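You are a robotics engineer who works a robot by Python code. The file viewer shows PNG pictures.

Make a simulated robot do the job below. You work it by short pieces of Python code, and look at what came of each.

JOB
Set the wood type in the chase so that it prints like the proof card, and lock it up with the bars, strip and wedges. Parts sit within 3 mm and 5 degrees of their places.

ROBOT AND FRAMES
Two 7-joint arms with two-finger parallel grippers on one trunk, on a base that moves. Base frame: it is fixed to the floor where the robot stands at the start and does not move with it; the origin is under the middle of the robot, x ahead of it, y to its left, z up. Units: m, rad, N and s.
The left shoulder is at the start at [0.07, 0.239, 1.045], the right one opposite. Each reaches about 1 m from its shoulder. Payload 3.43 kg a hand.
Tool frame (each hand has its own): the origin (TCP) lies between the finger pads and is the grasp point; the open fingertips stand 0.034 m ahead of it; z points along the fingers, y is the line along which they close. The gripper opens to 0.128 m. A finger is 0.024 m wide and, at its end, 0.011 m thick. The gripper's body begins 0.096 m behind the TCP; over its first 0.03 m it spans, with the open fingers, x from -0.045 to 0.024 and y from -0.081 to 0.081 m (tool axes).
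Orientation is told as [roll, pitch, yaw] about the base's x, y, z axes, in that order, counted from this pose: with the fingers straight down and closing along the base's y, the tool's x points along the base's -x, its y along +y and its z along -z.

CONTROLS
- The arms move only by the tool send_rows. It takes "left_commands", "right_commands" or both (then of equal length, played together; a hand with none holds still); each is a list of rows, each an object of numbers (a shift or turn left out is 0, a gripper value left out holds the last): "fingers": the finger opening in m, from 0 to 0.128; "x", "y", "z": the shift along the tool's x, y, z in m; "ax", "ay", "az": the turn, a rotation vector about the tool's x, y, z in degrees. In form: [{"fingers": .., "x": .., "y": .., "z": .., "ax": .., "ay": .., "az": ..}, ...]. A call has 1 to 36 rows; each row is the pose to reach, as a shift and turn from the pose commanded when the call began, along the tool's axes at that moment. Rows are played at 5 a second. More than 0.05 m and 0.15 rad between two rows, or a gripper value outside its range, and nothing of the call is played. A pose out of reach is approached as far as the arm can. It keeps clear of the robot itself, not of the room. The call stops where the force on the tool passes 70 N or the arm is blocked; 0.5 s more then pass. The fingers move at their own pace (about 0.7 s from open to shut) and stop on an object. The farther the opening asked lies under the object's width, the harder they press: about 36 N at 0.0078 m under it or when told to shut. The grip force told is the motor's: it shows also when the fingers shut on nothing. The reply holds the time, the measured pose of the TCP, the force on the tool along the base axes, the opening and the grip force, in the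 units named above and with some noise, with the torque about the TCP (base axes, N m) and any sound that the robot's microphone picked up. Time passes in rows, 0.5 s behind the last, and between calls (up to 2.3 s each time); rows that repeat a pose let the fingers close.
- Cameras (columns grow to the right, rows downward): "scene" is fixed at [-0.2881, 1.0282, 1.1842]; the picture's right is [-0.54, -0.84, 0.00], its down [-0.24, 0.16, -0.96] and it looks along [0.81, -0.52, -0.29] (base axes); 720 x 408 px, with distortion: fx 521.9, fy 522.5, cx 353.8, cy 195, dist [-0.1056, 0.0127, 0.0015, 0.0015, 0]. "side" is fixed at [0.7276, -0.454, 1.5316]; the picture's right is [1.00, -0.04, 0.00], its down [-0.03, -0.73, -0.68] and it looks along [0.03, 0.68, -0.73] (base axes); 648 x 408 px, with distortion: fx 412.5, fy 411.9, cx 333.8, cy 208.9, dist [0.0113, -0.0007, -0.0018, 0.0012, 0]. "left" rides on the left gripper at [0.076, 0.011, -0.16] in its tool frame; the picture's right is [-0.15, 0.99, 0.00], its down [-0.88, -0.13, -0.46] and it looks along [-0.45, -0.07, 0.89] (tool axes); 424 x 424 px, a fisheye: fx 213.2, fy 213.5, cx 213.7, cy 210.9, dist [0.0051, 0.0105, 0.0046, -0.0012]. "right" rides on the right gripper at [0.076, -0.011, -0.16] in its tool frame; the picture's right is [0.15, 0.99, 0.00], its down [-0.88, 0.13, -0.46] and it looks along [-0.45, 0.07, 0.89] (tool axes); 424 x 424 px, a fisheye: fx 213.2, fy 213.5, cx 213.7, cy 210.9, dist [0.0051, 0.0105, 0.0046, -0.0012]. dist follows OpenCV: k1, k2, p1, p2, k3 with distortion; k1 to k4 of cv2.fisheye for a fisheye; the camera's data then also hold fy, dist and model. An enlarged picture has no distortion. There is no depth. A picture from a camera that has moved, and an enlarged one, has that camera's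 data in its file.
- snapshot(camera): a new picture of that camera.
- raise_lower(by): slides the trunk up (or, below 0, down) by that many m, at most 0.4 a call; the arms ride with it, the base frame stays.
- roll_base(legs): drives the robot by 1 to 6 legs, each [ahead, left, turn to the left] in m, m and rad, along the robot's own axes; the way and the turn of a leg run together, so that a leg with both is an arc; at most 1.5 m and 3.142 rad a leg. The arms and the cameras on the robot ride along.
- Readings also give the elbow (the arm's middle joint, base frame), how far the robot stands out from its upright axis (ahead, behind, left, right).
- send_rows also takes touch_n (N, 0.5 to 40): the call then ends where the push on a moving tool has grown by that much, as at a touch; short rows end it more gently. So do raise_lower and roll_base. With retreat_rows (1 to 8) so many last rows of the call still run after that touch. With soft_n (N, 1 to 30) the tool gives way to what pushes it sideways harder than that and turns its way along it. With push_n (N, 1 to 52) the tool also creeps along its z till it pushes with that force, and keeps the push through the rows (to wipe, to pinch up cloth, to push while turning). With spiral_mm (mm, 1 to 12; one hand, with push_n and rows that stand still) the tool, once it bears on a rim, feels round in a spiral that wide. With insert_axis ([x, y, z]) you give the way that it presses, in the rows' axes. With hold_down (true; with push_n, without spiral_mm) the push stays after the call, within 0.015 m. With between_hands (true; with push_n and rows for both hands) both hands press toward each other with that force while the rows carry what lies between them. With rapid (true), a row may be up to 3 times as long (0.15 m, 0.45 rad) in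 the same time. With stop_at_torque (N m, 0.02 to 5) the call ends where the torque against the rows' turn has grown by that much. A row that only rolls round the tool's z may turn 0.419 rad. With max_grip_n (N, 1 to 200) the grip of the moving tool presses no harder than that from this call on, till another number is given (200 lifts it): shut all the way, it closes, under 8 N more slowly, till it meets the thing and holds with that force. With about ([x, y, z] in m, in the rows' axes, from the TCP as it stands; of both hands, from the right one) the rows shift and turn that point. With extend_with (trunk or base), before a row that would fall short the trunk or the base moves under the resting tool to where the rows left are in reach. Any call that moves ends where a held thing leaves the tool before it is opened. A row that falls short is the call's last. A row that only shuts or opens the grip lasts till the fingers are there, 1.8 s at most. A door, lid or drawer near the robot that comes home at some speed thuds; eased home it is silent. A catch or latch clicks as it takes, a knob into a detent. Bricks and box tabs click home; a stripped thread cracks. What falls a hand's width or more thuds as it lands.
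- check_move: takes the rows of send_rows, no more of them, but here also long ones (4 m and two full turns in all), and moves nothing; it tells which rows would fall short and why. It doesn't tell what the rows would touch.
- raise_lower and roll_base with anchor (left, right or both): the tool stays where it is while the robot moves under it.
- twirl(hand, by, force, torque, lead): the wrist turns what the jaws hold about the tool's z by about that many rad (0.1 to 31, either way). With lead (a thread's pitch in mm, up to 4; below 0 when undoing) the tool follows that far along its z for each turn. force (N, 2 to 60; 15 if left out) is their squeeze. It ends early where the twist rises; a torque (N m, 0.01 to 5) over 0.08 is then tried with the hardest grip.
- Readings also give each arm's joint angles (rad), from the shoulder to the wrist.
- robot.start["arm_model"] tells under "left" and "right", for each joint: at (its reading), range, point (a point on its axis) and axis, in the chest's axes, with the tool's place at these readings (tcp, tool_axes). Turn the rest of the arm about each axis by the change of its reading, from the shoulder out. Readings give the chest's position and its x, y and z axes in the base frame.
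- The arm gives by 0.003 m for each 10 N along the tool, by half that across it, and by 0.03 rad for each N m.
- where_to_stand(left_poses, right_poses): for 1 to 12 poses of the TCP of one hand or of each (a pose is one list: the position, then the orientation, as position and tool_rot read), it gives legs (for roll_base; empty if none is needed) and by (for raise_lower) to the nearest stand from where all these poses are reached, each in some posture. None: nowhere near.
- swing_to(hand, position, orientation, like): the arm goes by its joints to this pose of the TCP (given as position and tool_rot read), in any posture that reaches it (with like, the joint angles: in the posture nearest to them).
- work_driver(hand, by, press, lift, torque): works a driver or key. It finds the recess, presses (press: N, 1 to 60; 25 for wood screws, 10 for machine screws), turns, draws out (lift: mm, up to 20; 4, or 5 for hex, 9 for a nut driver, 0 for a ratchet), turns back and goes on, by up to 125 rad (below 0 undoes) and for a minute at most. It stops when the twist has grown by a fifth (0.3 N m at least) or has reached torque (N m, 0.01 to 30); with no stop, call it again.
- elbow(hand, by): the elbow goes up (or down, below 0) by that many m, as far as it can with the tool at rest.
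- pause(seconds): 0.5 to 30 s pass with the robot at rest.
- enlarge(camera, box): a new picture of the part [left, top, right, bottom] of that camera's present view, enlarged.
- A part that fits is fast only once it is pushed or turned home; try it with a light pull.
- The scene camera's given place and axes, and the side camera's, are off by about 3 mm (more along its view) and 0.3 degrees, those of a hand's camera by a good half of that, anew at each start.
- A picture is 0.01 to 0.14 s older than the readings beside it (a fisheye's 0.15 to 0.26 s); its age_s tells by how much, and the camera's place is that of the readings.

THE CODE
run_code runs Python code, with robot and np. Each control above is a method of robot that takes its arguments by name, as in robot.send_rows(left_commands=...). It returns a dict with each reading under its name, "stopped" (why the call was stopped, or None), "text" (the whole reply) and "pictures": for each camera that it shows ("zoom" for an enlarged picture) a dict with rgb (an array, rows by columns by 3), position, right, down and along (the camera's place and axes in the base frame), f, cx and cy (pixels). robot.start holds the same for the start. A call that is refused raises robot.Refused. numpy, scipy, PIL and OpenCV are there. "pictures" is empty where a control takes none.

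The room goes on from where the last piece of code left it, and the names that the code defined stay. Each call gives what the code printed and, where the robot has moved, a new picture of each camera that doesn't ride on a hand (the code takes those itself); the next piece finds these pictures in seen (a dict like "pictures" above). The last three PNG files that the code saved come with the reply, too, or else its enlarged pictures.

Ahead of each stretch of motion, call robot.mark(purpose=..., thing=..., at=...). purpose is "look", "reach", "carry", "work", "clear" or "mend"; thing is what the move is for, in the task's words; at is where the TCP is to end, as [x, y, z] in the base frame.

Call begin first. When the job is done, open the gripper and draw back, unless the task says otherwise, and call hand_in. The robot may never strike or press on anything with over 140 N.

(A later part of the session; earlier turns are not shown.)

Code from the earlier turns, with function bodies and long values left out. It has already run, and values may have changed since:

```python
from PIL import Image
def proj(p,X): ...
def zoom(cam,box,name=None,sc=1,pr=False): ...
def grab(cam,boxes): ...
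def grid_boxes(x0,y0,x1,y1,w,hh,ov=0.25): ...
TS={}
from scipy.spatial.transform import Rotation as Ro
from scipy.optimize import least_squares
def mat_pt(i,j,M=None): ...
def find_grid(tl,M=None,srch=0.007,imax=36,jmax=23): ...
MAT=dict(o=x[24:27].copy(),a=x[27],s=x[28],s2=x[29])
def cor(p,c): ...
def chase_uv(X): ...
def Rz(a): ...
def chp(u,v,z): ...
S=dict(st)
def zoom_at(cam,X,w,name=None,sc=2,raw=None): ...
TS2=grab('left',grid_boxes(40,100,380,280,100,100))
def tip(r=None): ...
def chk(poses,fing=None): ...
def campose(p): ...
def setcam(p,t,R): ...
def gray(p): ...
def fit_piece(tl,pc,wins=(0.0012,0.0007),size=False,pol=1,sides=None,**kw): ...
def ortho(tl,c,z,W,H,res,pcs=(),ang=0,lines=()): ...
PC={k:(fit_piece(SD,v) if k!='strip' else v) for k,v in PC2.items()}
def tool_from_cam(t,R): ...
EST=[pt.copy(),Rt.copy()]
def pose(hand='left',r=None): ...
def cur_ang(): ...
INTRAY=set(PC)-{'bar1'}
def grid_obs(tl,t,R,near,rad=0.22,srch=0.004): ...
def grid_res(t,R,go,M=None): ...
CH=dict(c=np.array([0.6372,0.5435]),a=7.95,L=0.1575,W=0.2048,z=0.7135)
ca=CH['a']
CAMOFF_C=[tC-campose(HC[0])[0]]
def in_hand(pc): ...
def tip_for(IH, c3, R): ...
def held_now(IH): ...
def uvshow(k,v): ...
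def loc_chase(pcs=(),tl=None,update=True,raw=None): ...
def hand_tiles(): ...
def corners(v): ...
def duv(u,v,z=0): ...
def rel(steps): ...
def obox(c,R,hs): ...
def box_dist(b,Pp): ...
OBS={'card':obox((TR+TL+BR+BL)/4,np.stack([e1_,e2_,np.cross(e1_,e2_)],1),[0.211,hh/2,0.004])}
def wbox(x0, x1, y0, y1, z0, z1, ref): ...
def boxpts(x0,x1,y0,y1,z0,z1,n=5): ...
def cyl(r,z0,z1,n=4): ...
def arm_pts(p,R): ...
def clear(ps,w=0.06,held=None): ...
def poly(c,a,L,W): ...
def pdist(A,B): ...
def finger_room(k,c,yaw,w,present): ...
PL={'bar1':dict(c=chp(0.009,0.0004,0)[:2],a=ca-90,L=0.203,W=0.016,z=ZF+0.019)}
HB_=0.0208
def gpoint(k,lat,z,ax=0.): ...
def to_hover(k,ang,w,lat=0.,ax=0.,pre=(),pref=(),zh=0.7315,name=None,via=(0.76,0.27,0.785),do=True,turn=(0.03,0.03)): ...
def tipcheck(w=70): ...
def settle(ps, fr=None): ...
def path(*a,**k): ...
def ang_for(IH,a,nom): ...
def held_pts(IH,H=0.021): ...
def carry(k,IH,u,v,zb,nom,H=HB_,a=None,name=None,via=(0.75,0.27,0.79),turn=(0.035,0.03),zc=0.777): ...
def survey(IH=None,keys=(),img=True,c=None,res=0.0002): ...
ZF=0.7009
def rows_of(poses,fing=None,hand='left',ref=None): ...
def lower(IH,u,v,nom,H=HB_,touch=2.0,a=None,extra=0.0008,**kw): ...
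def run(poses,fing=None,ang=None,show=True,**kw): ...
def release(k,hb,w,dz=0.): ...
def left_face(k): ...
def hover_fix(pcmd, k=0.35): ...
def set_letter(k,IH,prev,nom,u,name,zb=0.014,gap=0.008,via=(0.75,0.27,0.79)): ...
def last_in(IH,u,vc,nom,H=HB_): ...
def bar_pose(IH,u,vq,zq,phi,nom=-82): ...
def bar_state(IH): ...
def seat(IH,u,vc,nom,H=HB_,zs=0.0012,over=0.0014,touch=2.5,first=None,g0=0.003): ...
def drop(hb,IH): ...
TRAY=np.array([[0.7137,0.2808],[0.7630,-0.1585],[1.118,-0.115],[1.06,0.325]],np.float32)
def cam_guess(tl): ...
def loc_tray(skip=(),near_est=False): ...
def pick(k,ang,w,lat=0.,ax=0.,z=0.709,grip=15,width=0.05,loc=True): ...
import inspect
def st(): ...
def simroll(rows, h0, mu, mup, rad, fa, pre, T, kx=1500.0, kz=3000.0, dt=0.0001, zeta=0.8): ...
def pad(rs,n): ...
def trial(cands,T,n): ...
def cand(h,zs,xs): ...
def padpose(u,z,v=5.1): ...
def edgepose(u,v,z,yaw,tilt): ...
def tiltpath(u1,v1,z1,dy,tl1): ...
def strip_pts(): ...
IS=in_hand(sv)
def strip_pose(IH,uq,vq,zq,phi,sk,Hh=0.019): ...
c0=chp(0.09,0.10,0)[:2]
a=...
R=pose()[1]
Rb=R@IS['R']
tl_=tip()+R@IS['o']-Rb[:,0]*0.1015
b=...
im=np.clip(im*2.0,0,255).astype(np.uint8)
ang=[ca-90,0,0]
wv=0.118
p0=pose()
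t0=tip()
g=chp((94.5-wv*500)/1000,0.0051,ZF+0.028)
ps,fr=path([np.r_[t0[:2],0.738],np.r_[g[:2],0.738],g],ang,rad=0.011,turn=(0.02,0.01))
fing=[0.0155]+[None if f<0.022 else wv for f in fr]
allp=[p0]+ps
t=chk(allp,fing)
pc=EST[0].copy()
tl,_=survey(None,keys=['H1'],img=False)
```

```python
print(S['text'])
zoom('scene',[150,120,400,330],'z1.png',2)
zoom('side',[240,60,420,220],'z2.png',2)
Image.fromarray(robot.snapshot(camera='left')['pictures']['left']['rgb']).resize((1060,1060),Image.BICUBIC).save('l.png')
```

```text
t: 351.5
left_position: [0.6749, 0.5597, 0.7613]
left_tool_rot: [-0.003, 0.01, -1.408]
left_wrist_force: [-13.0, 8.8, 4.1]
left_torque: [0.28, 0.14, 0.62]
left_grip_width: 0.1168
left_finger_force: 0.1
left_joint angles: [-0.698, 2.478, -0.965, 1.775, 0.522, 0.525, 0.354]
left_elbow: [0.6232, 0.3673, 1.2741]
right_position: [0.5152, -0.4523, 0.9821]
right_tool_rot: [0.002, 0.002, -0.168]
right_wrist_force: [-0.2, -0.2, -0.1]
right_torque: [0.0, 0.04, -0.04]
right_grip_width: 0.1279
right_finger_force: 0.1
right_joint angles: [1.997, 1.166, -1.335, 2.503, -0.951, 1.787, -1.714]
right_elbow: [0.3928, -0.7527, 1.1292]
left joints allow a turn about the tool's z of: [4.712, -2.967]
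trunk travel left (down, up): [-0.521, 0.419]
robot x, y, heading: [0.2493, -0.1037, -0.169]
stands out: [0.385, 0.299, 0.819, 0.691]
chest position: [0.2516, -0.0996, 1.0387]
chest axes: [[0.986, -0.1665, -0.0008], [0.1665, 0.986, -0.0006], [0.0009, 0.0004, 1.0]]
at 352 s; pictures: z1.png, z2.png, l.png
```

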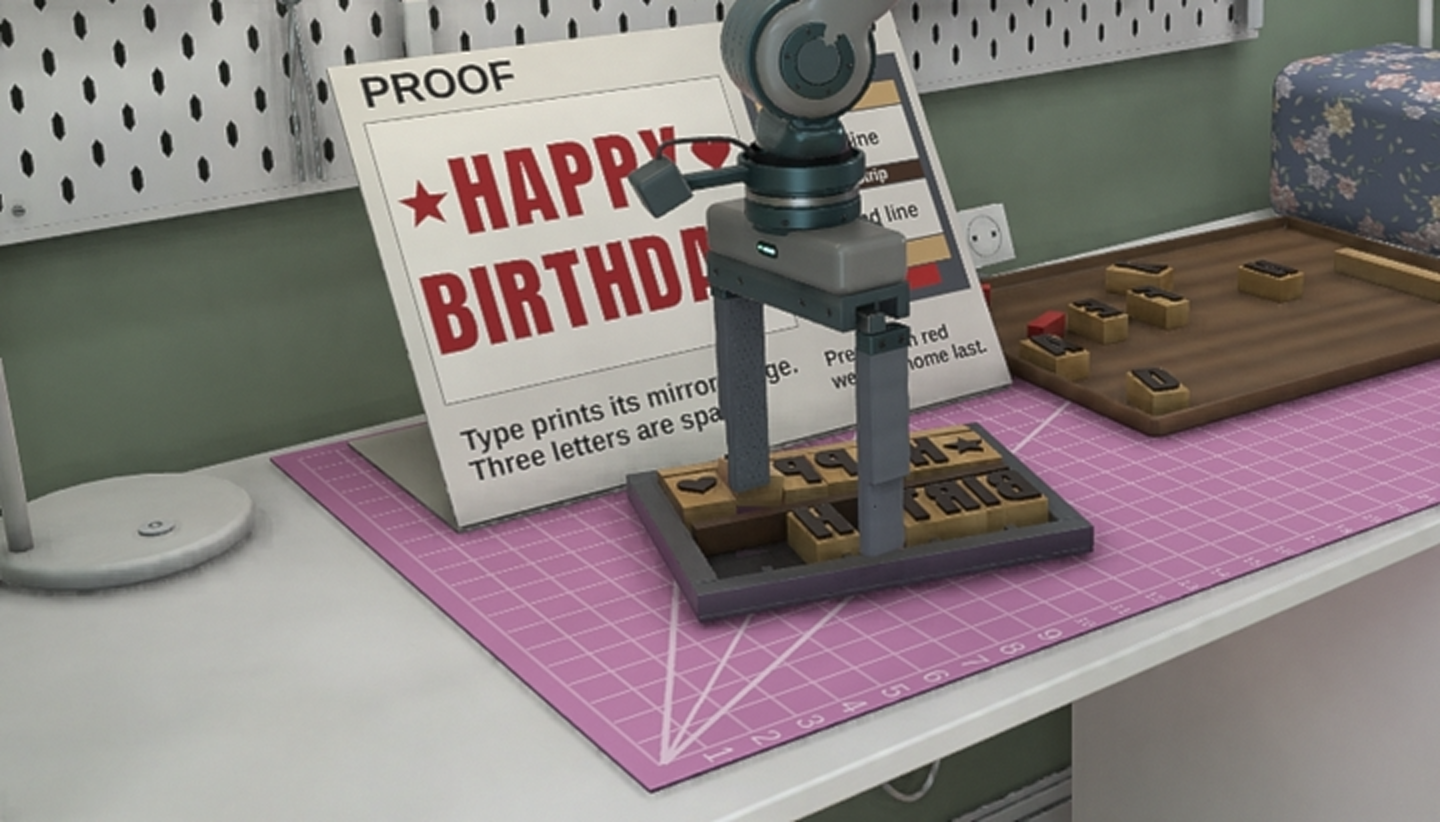

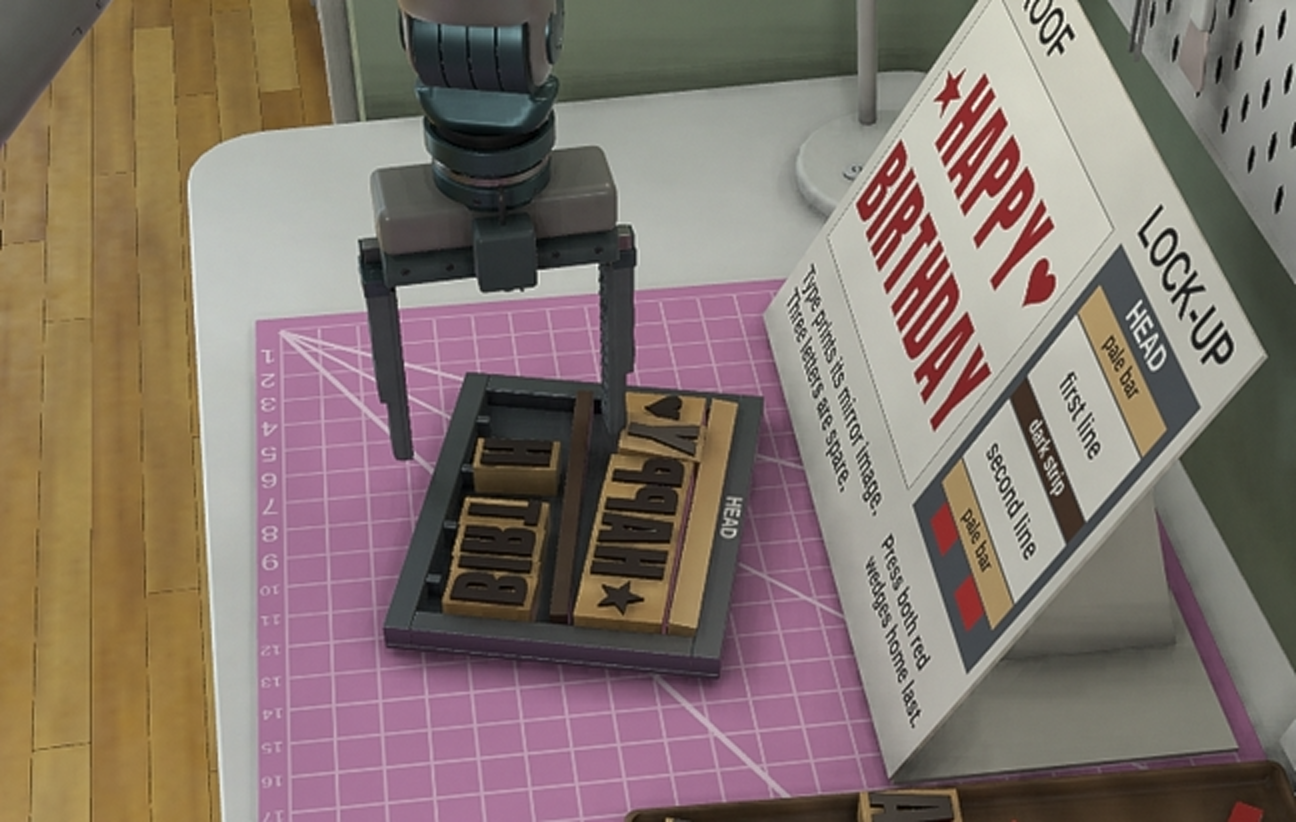

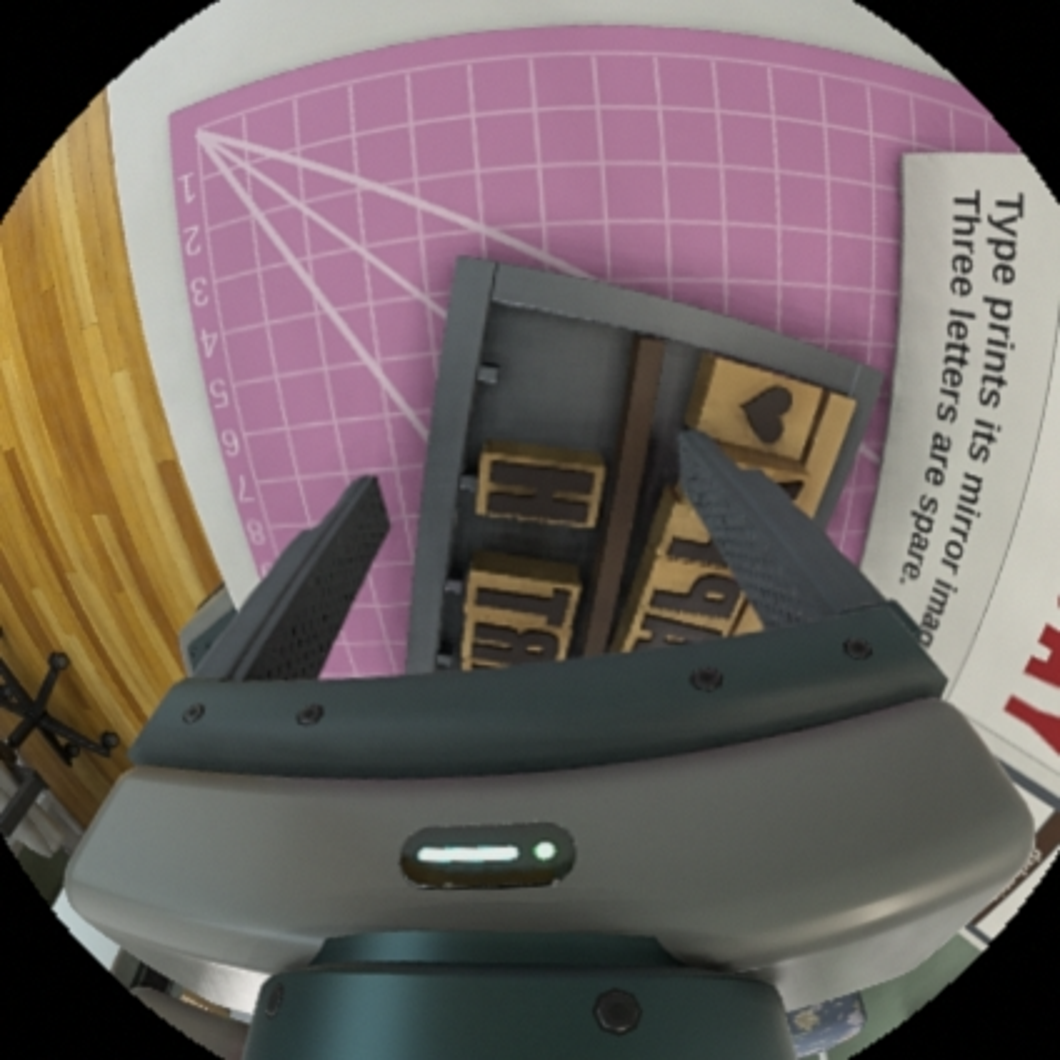

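```python
zoom('scene',[255,222,325,262],'z1.png',2)
zoom('side',[305,122,365,160],'z2.png',2)
zoom('left',[245,125,365,245],'z3.png',3)
```

```text
at 352 s; pictures: z1.png, z2.png, z3.png
```

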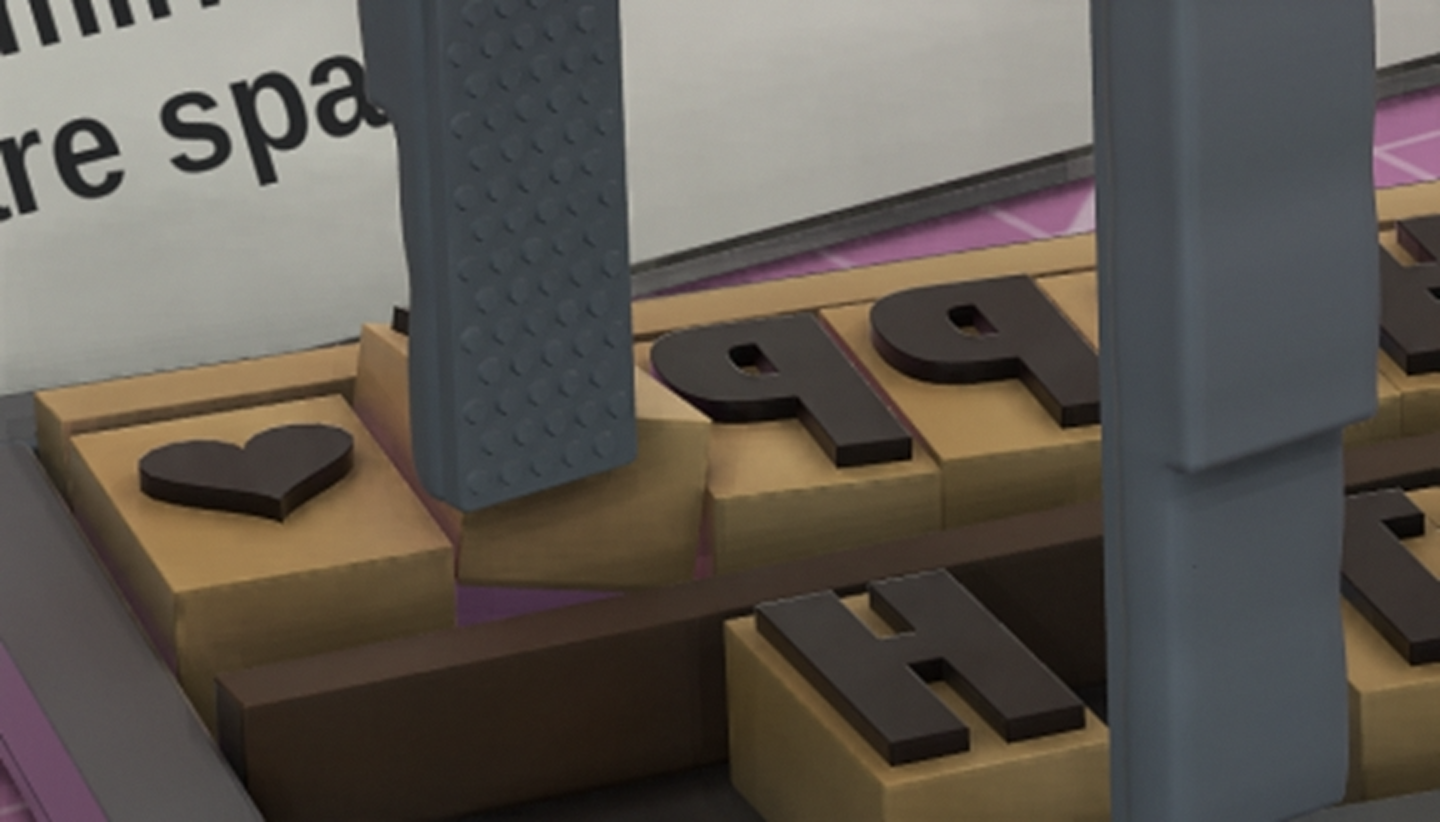

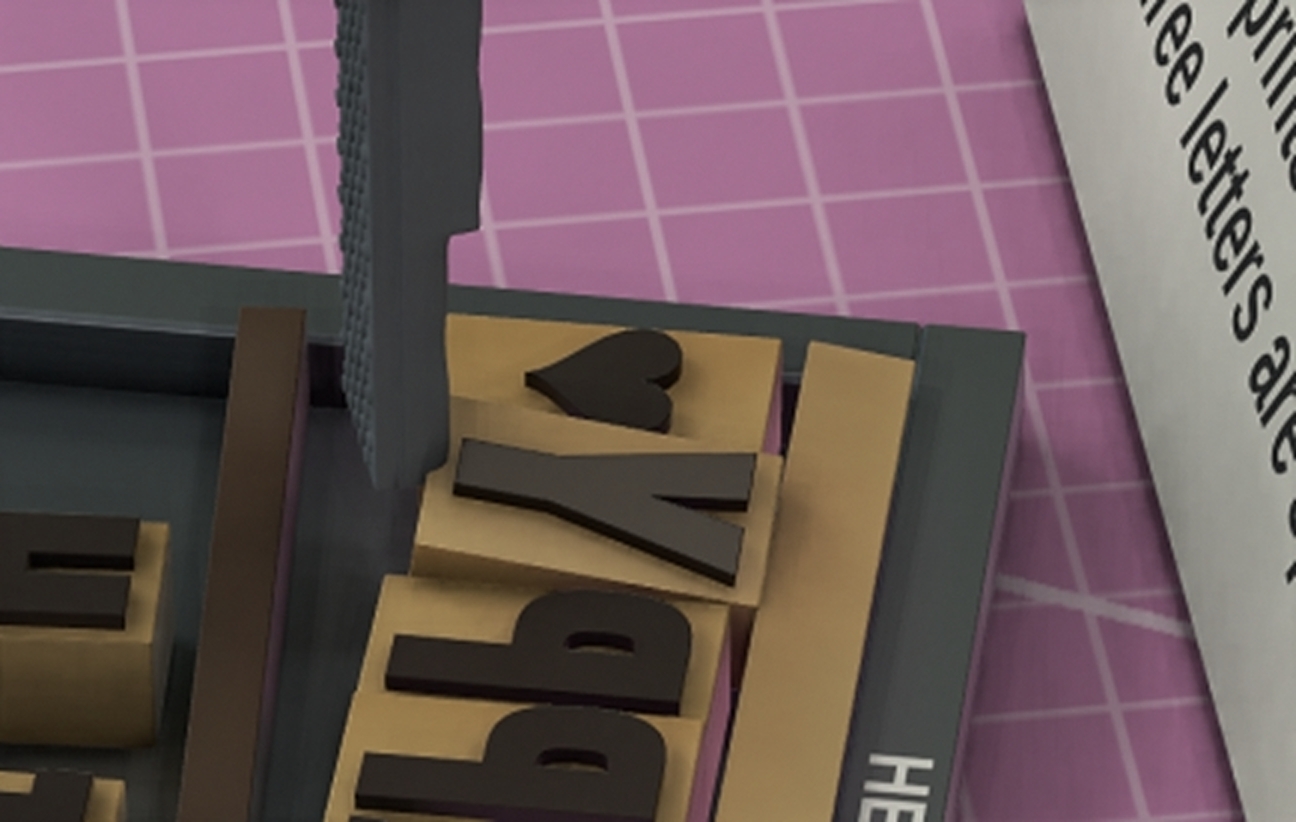

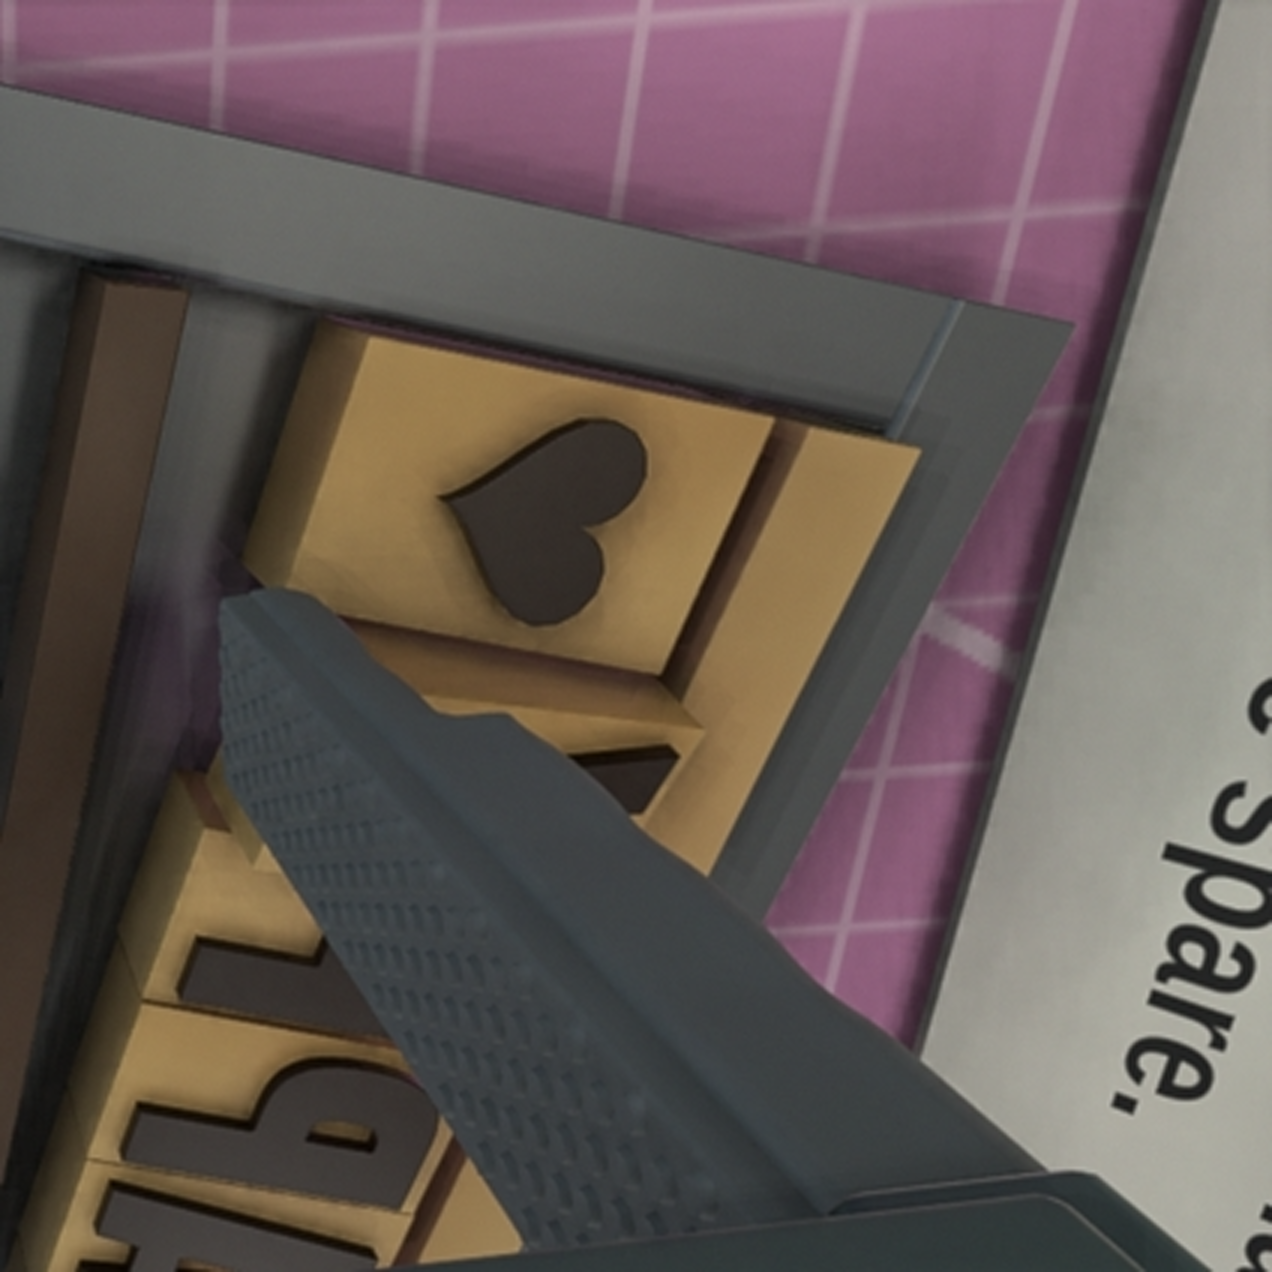

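```python
EST[0],EST[1]=ps[-1][0].copy(),ps[-1][1].copy()
p,R=pose(); d1=np.array([-0.83,0.56,0]); d2=np.array([-0.98,0.19,0]); Z=np.array([0,0,1.])
st_=[d1*1.5-Z*0.3,d1*3.5-Z*1.2,d1*5.5-Z*2.6,d1*7-Z*4,d1*8.3-Z*5,d1*9+d2*1.5-Z*5.2,d1*9+d2*4-Z*5,d1*9+d2*6.5-Z*4.5,d1*9+d2*7-Z*4.5,d1*9+d2*7-Z*4.5]
ps=[(p+s/1000,R) for s in st_]
robot.mark(purpose='mend',thing='letter Y of line one',at=ps[-1][0].tolist())
r=run(ps)
zoom('scene',[245,215,345,272],'z1.png',2)
zoom('side',[270,118,380,200],'z2.png',2)
```

```text
t353.7 stop=- F [0.0, 0.7, 0.1] w 0.1184 g 0.0 q [-38, 140, -56, 102, 29, 29, 18] el [0.61 0.38 1.27]
at 354 s; pictures: scene, side, z1.png, z2.png
```

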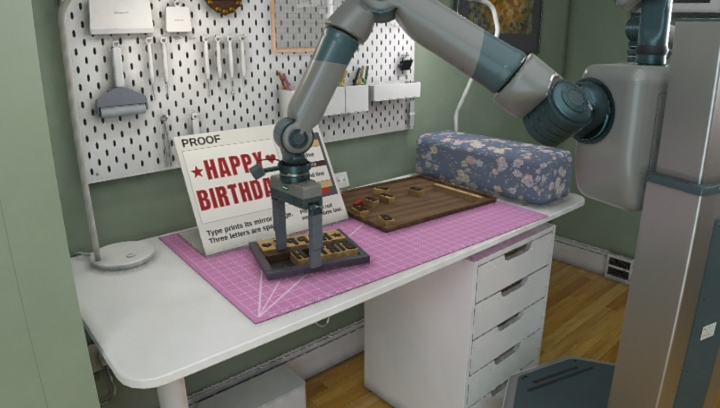

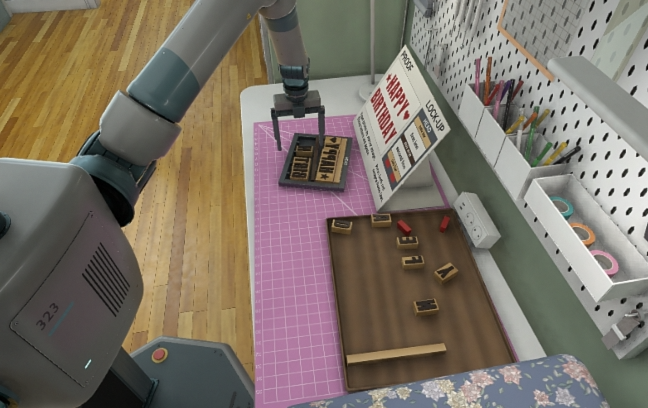

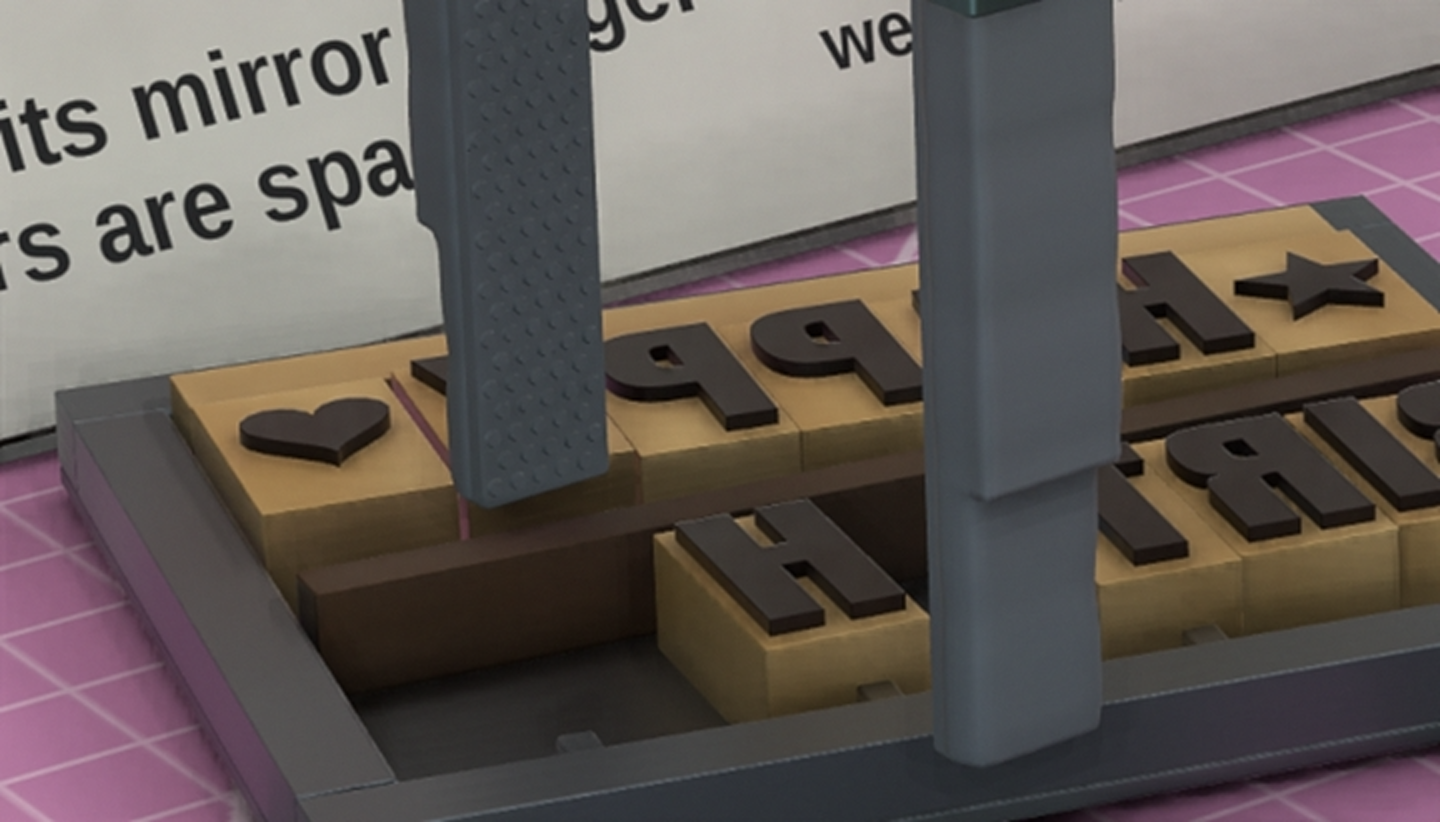

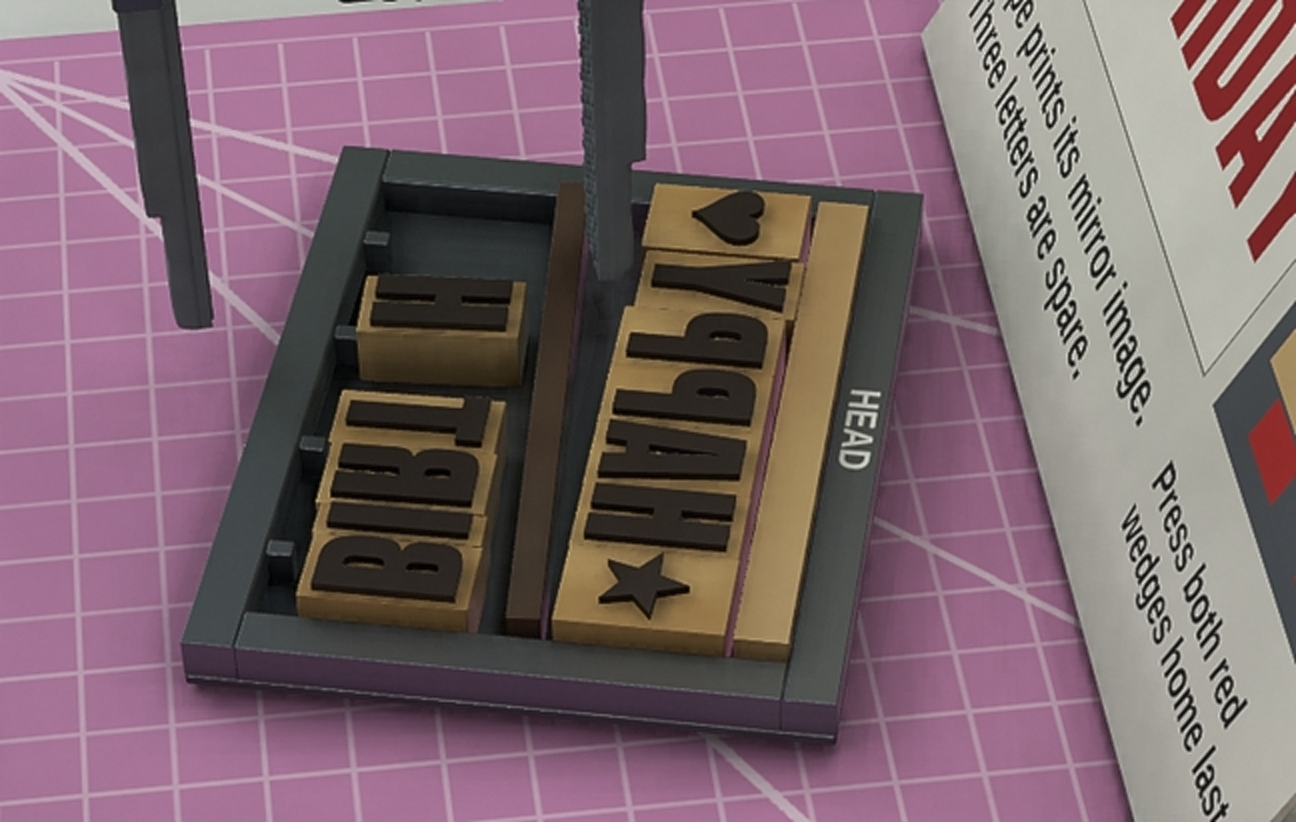

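```python
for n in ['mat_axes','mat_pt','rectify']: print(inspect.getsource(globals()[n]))
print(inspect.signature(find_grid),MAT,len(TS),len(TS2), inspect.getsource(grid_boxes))
NS=[cor(p,'side') for p in grab('side',grid_boxes(230,60,560,408,110,70,ov=0.2))]
for q in NS: gray(q)
try:
    OS=[cor(p,'side') for p in TS]
    a=ortho(OS,np.array([0.83,0.27]),0.699,1400,1000,0.0007,[],ang=7.95); Image.fromarray(a).save('old.png')
except Exception as e: print(e)
b=ortho(NS,np.array([0.83,0.27]),0.699,1400,1000,0.0007,[],ang=7.95); Image.fromarray(b).save('new.png')
```

```text
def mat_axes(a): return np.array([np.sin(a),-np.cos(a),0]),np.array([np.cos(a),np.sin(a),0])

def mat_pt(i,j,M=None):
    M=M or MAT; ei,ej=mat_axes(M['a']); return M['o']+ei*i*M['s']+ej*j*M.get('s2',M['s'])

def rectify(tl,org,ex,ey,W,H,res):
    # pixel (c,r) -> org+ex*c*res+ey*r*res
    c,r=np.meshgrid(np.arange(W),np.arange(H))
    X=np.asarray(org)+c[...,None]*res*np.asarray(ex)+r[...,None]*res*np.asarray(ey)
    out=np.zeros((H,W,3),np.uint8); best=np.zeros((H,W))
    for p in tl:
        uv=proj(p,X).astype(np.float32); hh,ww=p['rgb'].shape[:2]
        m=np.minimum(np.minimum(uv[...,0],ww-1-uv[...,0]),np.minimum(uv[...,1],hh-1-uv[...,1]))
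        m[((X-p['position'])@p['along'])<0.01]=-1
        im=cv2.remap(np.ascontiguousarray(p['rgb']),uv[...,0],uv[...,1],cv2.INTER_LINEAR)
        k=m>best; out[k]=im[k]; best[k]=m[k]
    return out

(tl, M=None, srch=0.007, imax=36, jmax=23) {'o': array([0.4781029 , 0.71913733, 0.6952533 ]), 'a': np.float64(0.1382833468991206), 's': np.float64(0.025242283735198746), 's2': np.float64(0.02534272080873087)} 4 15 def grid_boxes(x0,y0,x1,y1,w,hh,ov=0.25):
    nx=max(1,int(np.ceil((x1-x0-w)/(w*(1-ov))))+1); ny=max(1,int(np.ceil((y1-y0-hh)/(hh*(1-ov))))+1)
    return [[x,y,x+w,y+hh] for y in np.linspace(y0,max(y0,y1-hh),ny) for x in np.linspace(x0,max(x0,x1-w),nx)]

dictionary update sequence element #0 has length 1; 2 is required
at 354 s; pictures: new.png
```

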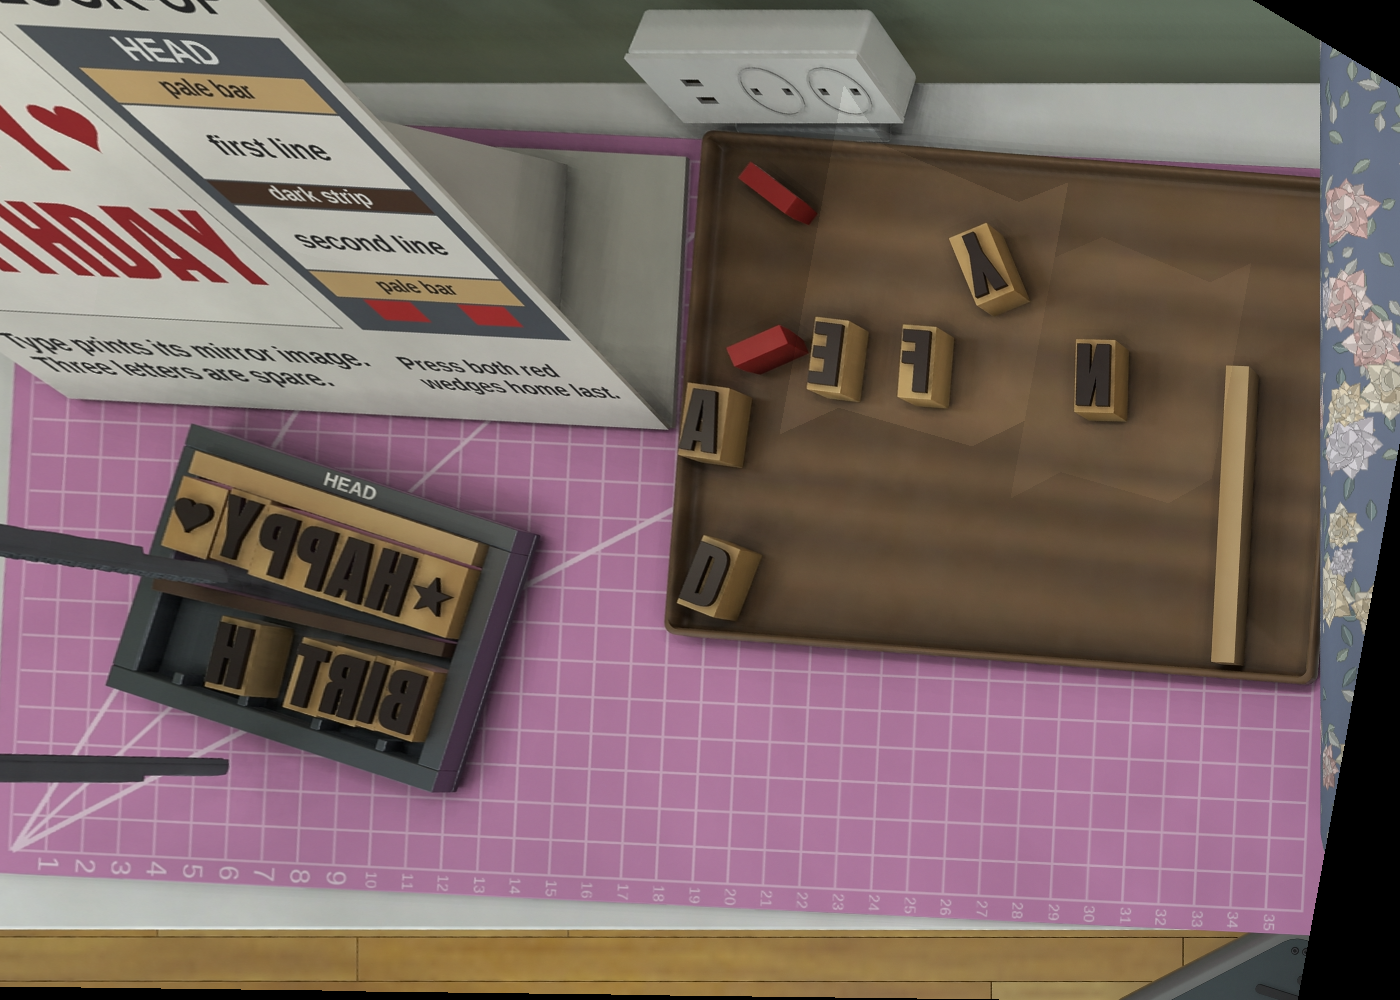

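```python
import copy
MAT0=copy.deepcopy(MAT); CH0=copy.deepcopy(CH); PC0=copy.deepcopy(PC); OBS0=copy.deepcopy(OBS); TRAY0=TRAY.copy(); PL0=copy.deepcopy(PL)
M=dict(MAT0,o=np.array([0.521,0.718,MAT0['o'][2]]),a=np.radians(7.92-2.65))
for srch in (0.009,0.005,0.003):
    g_=find_grid(NS,M,srch=srch); 
    f=lambda x: np.concatenate([(mat_pt(i,j,dict(M,o=M['o']+[x[0]/1000,x[1]/1000,0],a=M['a']+x[2]/500))-X)[:2] for i,j,X,p in g_])*1000
    s=least_squares(f,np.zeros(3),loss='cauchy',f_scale=1.0); M=dict(M,o=M['o']+[s.x[0]/1000,s.x[1]/1000,0],a=M['a']+s.x[2]/500)
    print(len(g_),M['o'],np.degrees(M['a']),np.median(abs(s.fun)))
MAT1=M
def moved(X,Ma=MAT0,Mb=None):
    Mb=Mb or MAT1; return Mb['o'][:2]+Rz(np.degrees(Mb['a']-Ma['a']))[:2,:2]@(np.asarray(X)[:2]-Ma['o'][:2])
for nm,X in [('mat centre',mat_pt(18,11.5,MAT0)),('card',OBS0['card'][0]),('tray',TRAY0.mean(0)),('chase',CH0['c'])]:
    print(nm,((moved(X)-X[:2])*1000).round(1))
da=np.degrees(MAT1['a']-MAT0['a'])
PN={}
for k in sorted(INTRAY):
    v0=dict(PC0[k],c=moved(PC0[k]['c']),a=PC0[k]['a']+da); 
    best=None
    cands=[]
    for q in NS:
        uv=proj(q,np.r_[v0['c'],v0['z']]); hh,ww=q['rgb'].shape[:2]; cands.append(min(uv[0],ww-uv[0],uv[1],hh-uv[1]))
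    PN[k]=v0
Image.fromarray(ortho(NS,np.array([0.93,0.1]),0.7198,1300,1000,0.0004,list(PN.values()),ang=7.95)).save('o.png')
c1=dict(CH0,c=np.array([0.688,0.525]),a=-10.5)
Image.fromarray(ortho(NS,c1['c'],0.7135,1200,1000,0.00025,[c1],ang=7.95)).save('o2.png')
```

```text
172 [0.51981557 0.7197044  0.6952533 ] 5.2365014492061315 0.12841578656397346
182 [0.51981005 0.71969495 0.6952533 ] 5.235689337383953 0.1346053186518925
182 [0.51981045 0.71969439 0.6952533 ] 5.235663209572117 0.13353473402660798
mat centre [ 22.1 -15.5]
card [ 32.5 -18.7]
tray [ 11.4 -19.2]
chase [33.3 -6.7]
at 354 s; pictures: o.png, o2.png
```

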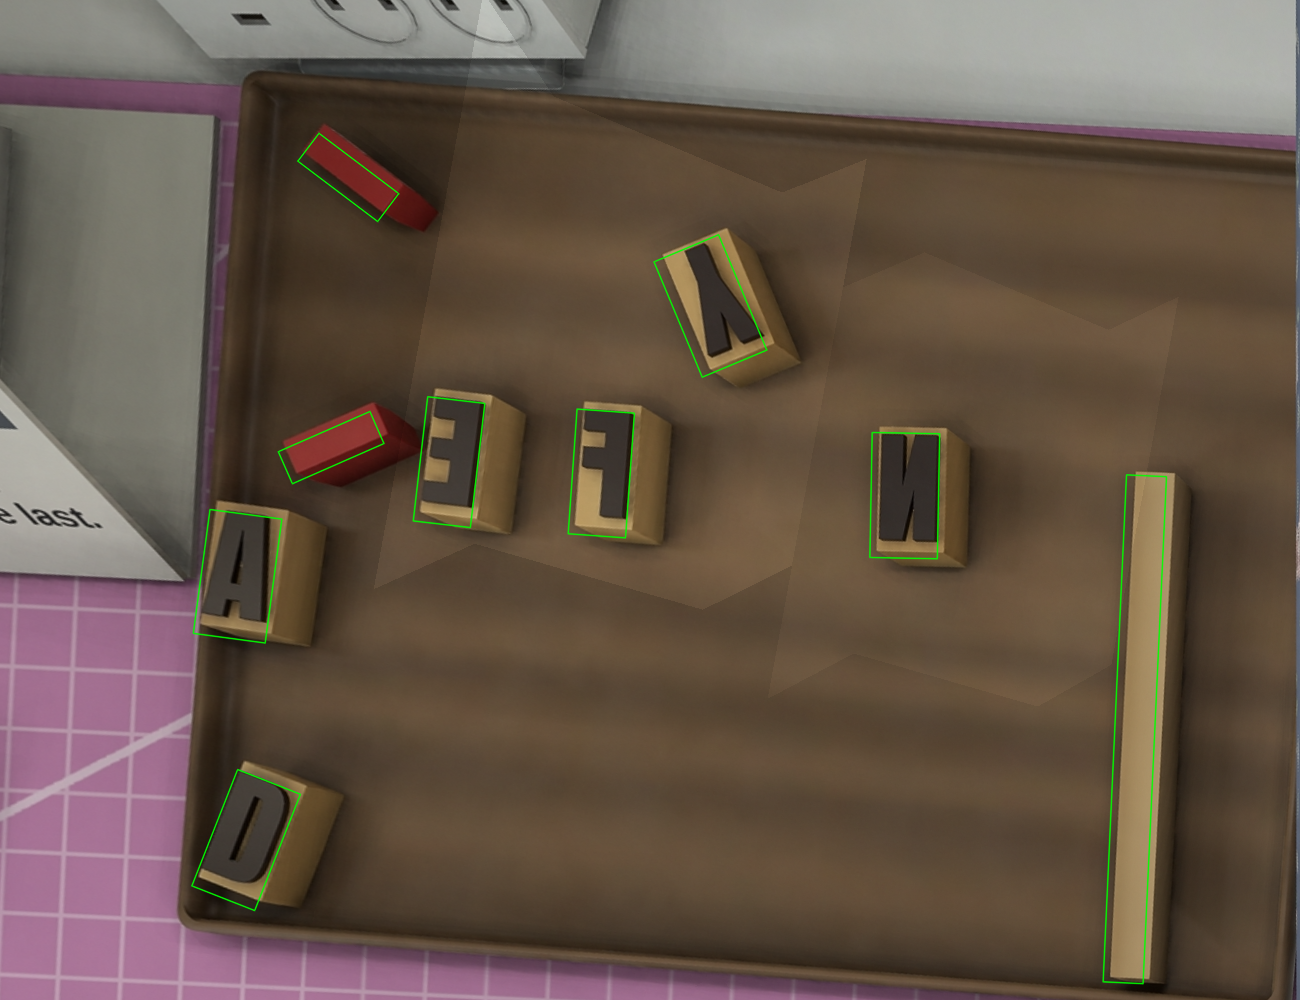

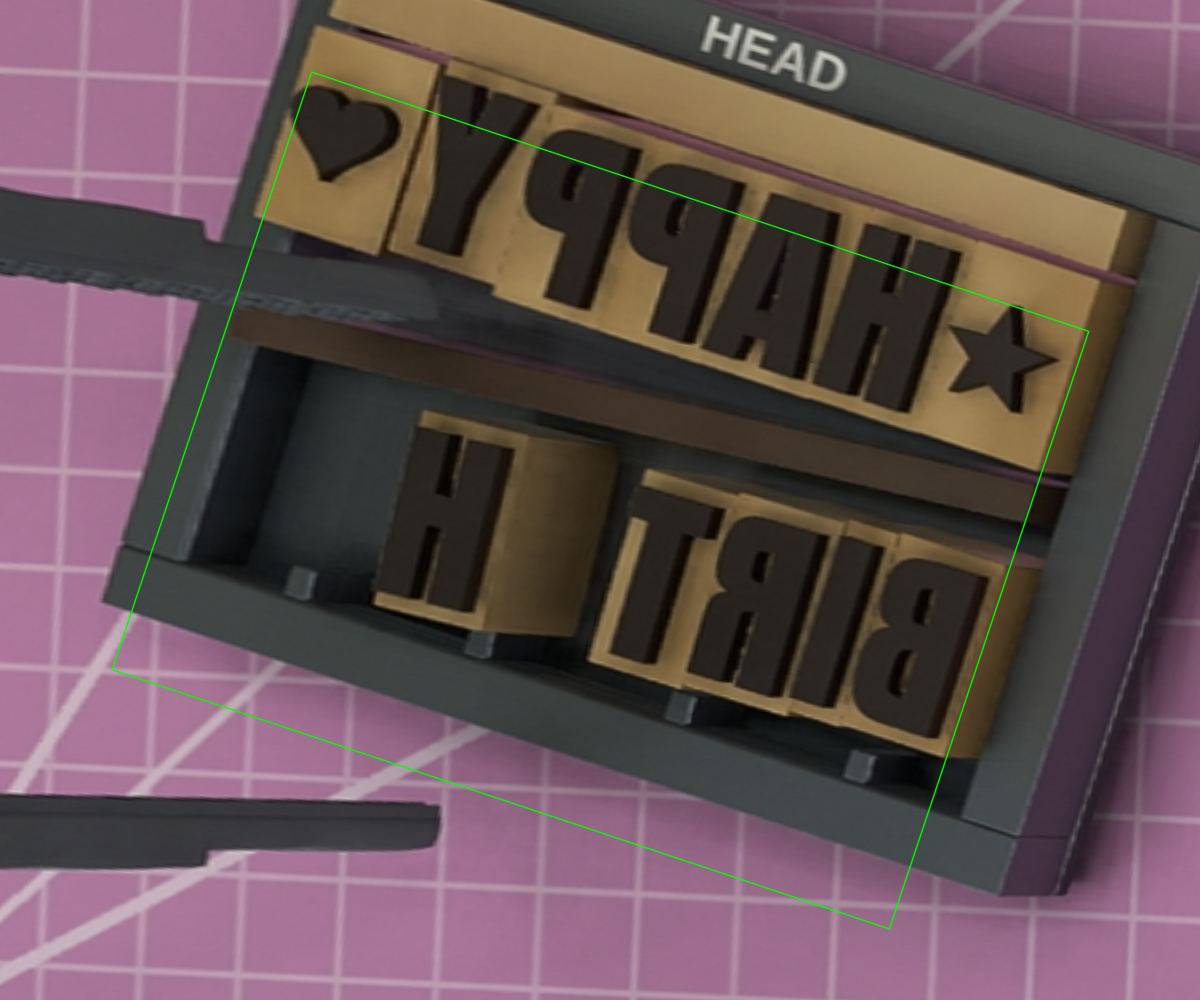

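```python
def side_tiles(box=(230,95,560,408)):
    T_=[cor(p,'side') for p in grab('side',grid_boxes(*box,110,70,ov=0.2))]
    for q in T_: gray(q)
    return T_
def fit_mat(T_,M,srchs=(0.009,0.005,0.003)):
    for srch in srchs:
        g_=find_grid(T_,M,srch=srch)
        f=lambda x: np.concatenate([(mat_pt(i,j,dict(M,o=M['o']+[x[0]/1000,x[1]/1000,0],a=M['a']+x[2]/500))-X)[:2] for i,j,X,p in g_])*1000
        s=least_squares(f,np.zeros(3),loss='cauchy',f_scale=1.0); M=dict(M,o=M['o']+[s.x[0]/1000,s.x[1]/1000,0],a=M['a']+s.x[2]/500)
    print('mat',len(g_),'pts, med',np.median(abs(s.fun)).round(2),'corner shift',((M['o']-MAT0['o'])[:2]*1000).round(1),'centre shift',((mat_pt(18,11.5,M)-mat_pt(18,11.5,MAT0))[:2]*1000).round(1),'turn',round(np.degrees(M['a']-MAT0['a']),2))
    return M
def set_chase(c,a):
    global ca
    old=dict(CH); Rr=Rz(a-old['a'])[:2,:2]
    for k,v in PL.items(): PL[k]=dict(v,c=np.asarray(c)+Rr@(v['c']-old['c']),a=v['a']+a-old['a'])
    CH['c']=np.array(c,float); CH['a']=float(a); ca=float(a)
    print('chase',CH['c'].round(4),round(ca,2),'shift',((CH['c']-CH0['c'])*1000).round(1),'turn',round(ca-CH0['a'],2))
def chase_by_hand(tl=None,wins=(0.002,0.001,0.0007)):
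    # camera from the mat grid alone, then the chase's inner walls
    tl=tl or hand_tiles(); t0,R0c=campose(tl[0]); t=t0+CAMOFF_C[0];R=R0c; near=tool_from_cam(t,R)[0]
    for it,srch in enumerate((0.006,0.002)):
        go=grid_obs(tl,t,R,near,srch=srch,rad=0.3); w0=Ro.from_matrix(R@R0c.T).as_rotvec()*200
        f=lambda x: np.r_[grid_res(t+x[:3]/1000+[0,0,0.0003],Ro.from_rotvec(x[3:]/200).as_matrix()@R,go),(x[3:]+w0)*0.5,(x[:3]+(t-t0-CAMOFF_C[0])*1000)*0.05]
        s=least_squares(f,np.zeros(6),loss='cauchy',f_scale=0.3 if it else 1.0); t=t+s.x[:3]/1000;R=Ro.from_rotvec(s.x[3:]/200).as_matrix()@R
    tlc=[setcam(q,t,R) for q in tl]; v=fit_piece(tlc,dict(CH),wins=wins,pol=0,thr=1.5,seg=0.012); print('grid',len(go),'camoff',((t-t0)*1000).round(1),'walls',v['n'],v.get('rms'))
    return tlc,v
MAT.update(MAT1)
c1=fit_piece(NS,dict(CH0,c=np.array([0.718,0.5107]),a=-10.5),wins=(0.002,0.001),pol=0,thr=1.5,seg=0.012); print(c1)
set_chase(c1['c'],c1['a'])
tl,v=chase_by_hand(); set_chase(v['c'],v['a'])
tl=loc_chase(); print(chase_uv(tip())*1000,(tip()[2]-ZF)*1000,cur_ang())
Image.fromarray(ortho(tl,CH['c'],0.7135,1250,1100,0.0002,[CH],ang=ca)).save('o.png')
```

```text
{'c': array([0.71692959, 0.51054331]), 'a': np.float64(-10.273402716992065), 'L': 0.1575, 'W': 0.2048, 'z': 0.7135, 'n': [16, 8, 8, 2], 'rms': 0.17455679312342737}
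chase [0.7169 0.5105] -10.27 shift [ 79.7 -33. ] turn -18.22
grid 52 camoff [ 1.4 -2.3  0.8] walls [0, 15, 11, 0] 0.029993627809111956
chase [0.7165 0.5104] -10.21 shift [ 79.3 -33.1] turn -18.16
loc 51 pts med 0.08 camoff [ 1.4 -2.2  0.8] rot [ 0.11 -0.08 -0.02] tip err(u,v,z) [-2.2  0.4 -0.2] ang err [-0.02 -0.22  0.18] walls(head,foot,left,right) [(-0.61, 2), (-0.02, 15), (-0.02, 12), None]
[136.14368294  40.87754627] 23.33229464633435 [-8.18680475e+01  5.37807873e-02 -2.17274017e-01]
at 354 s; pictures: o.png
```

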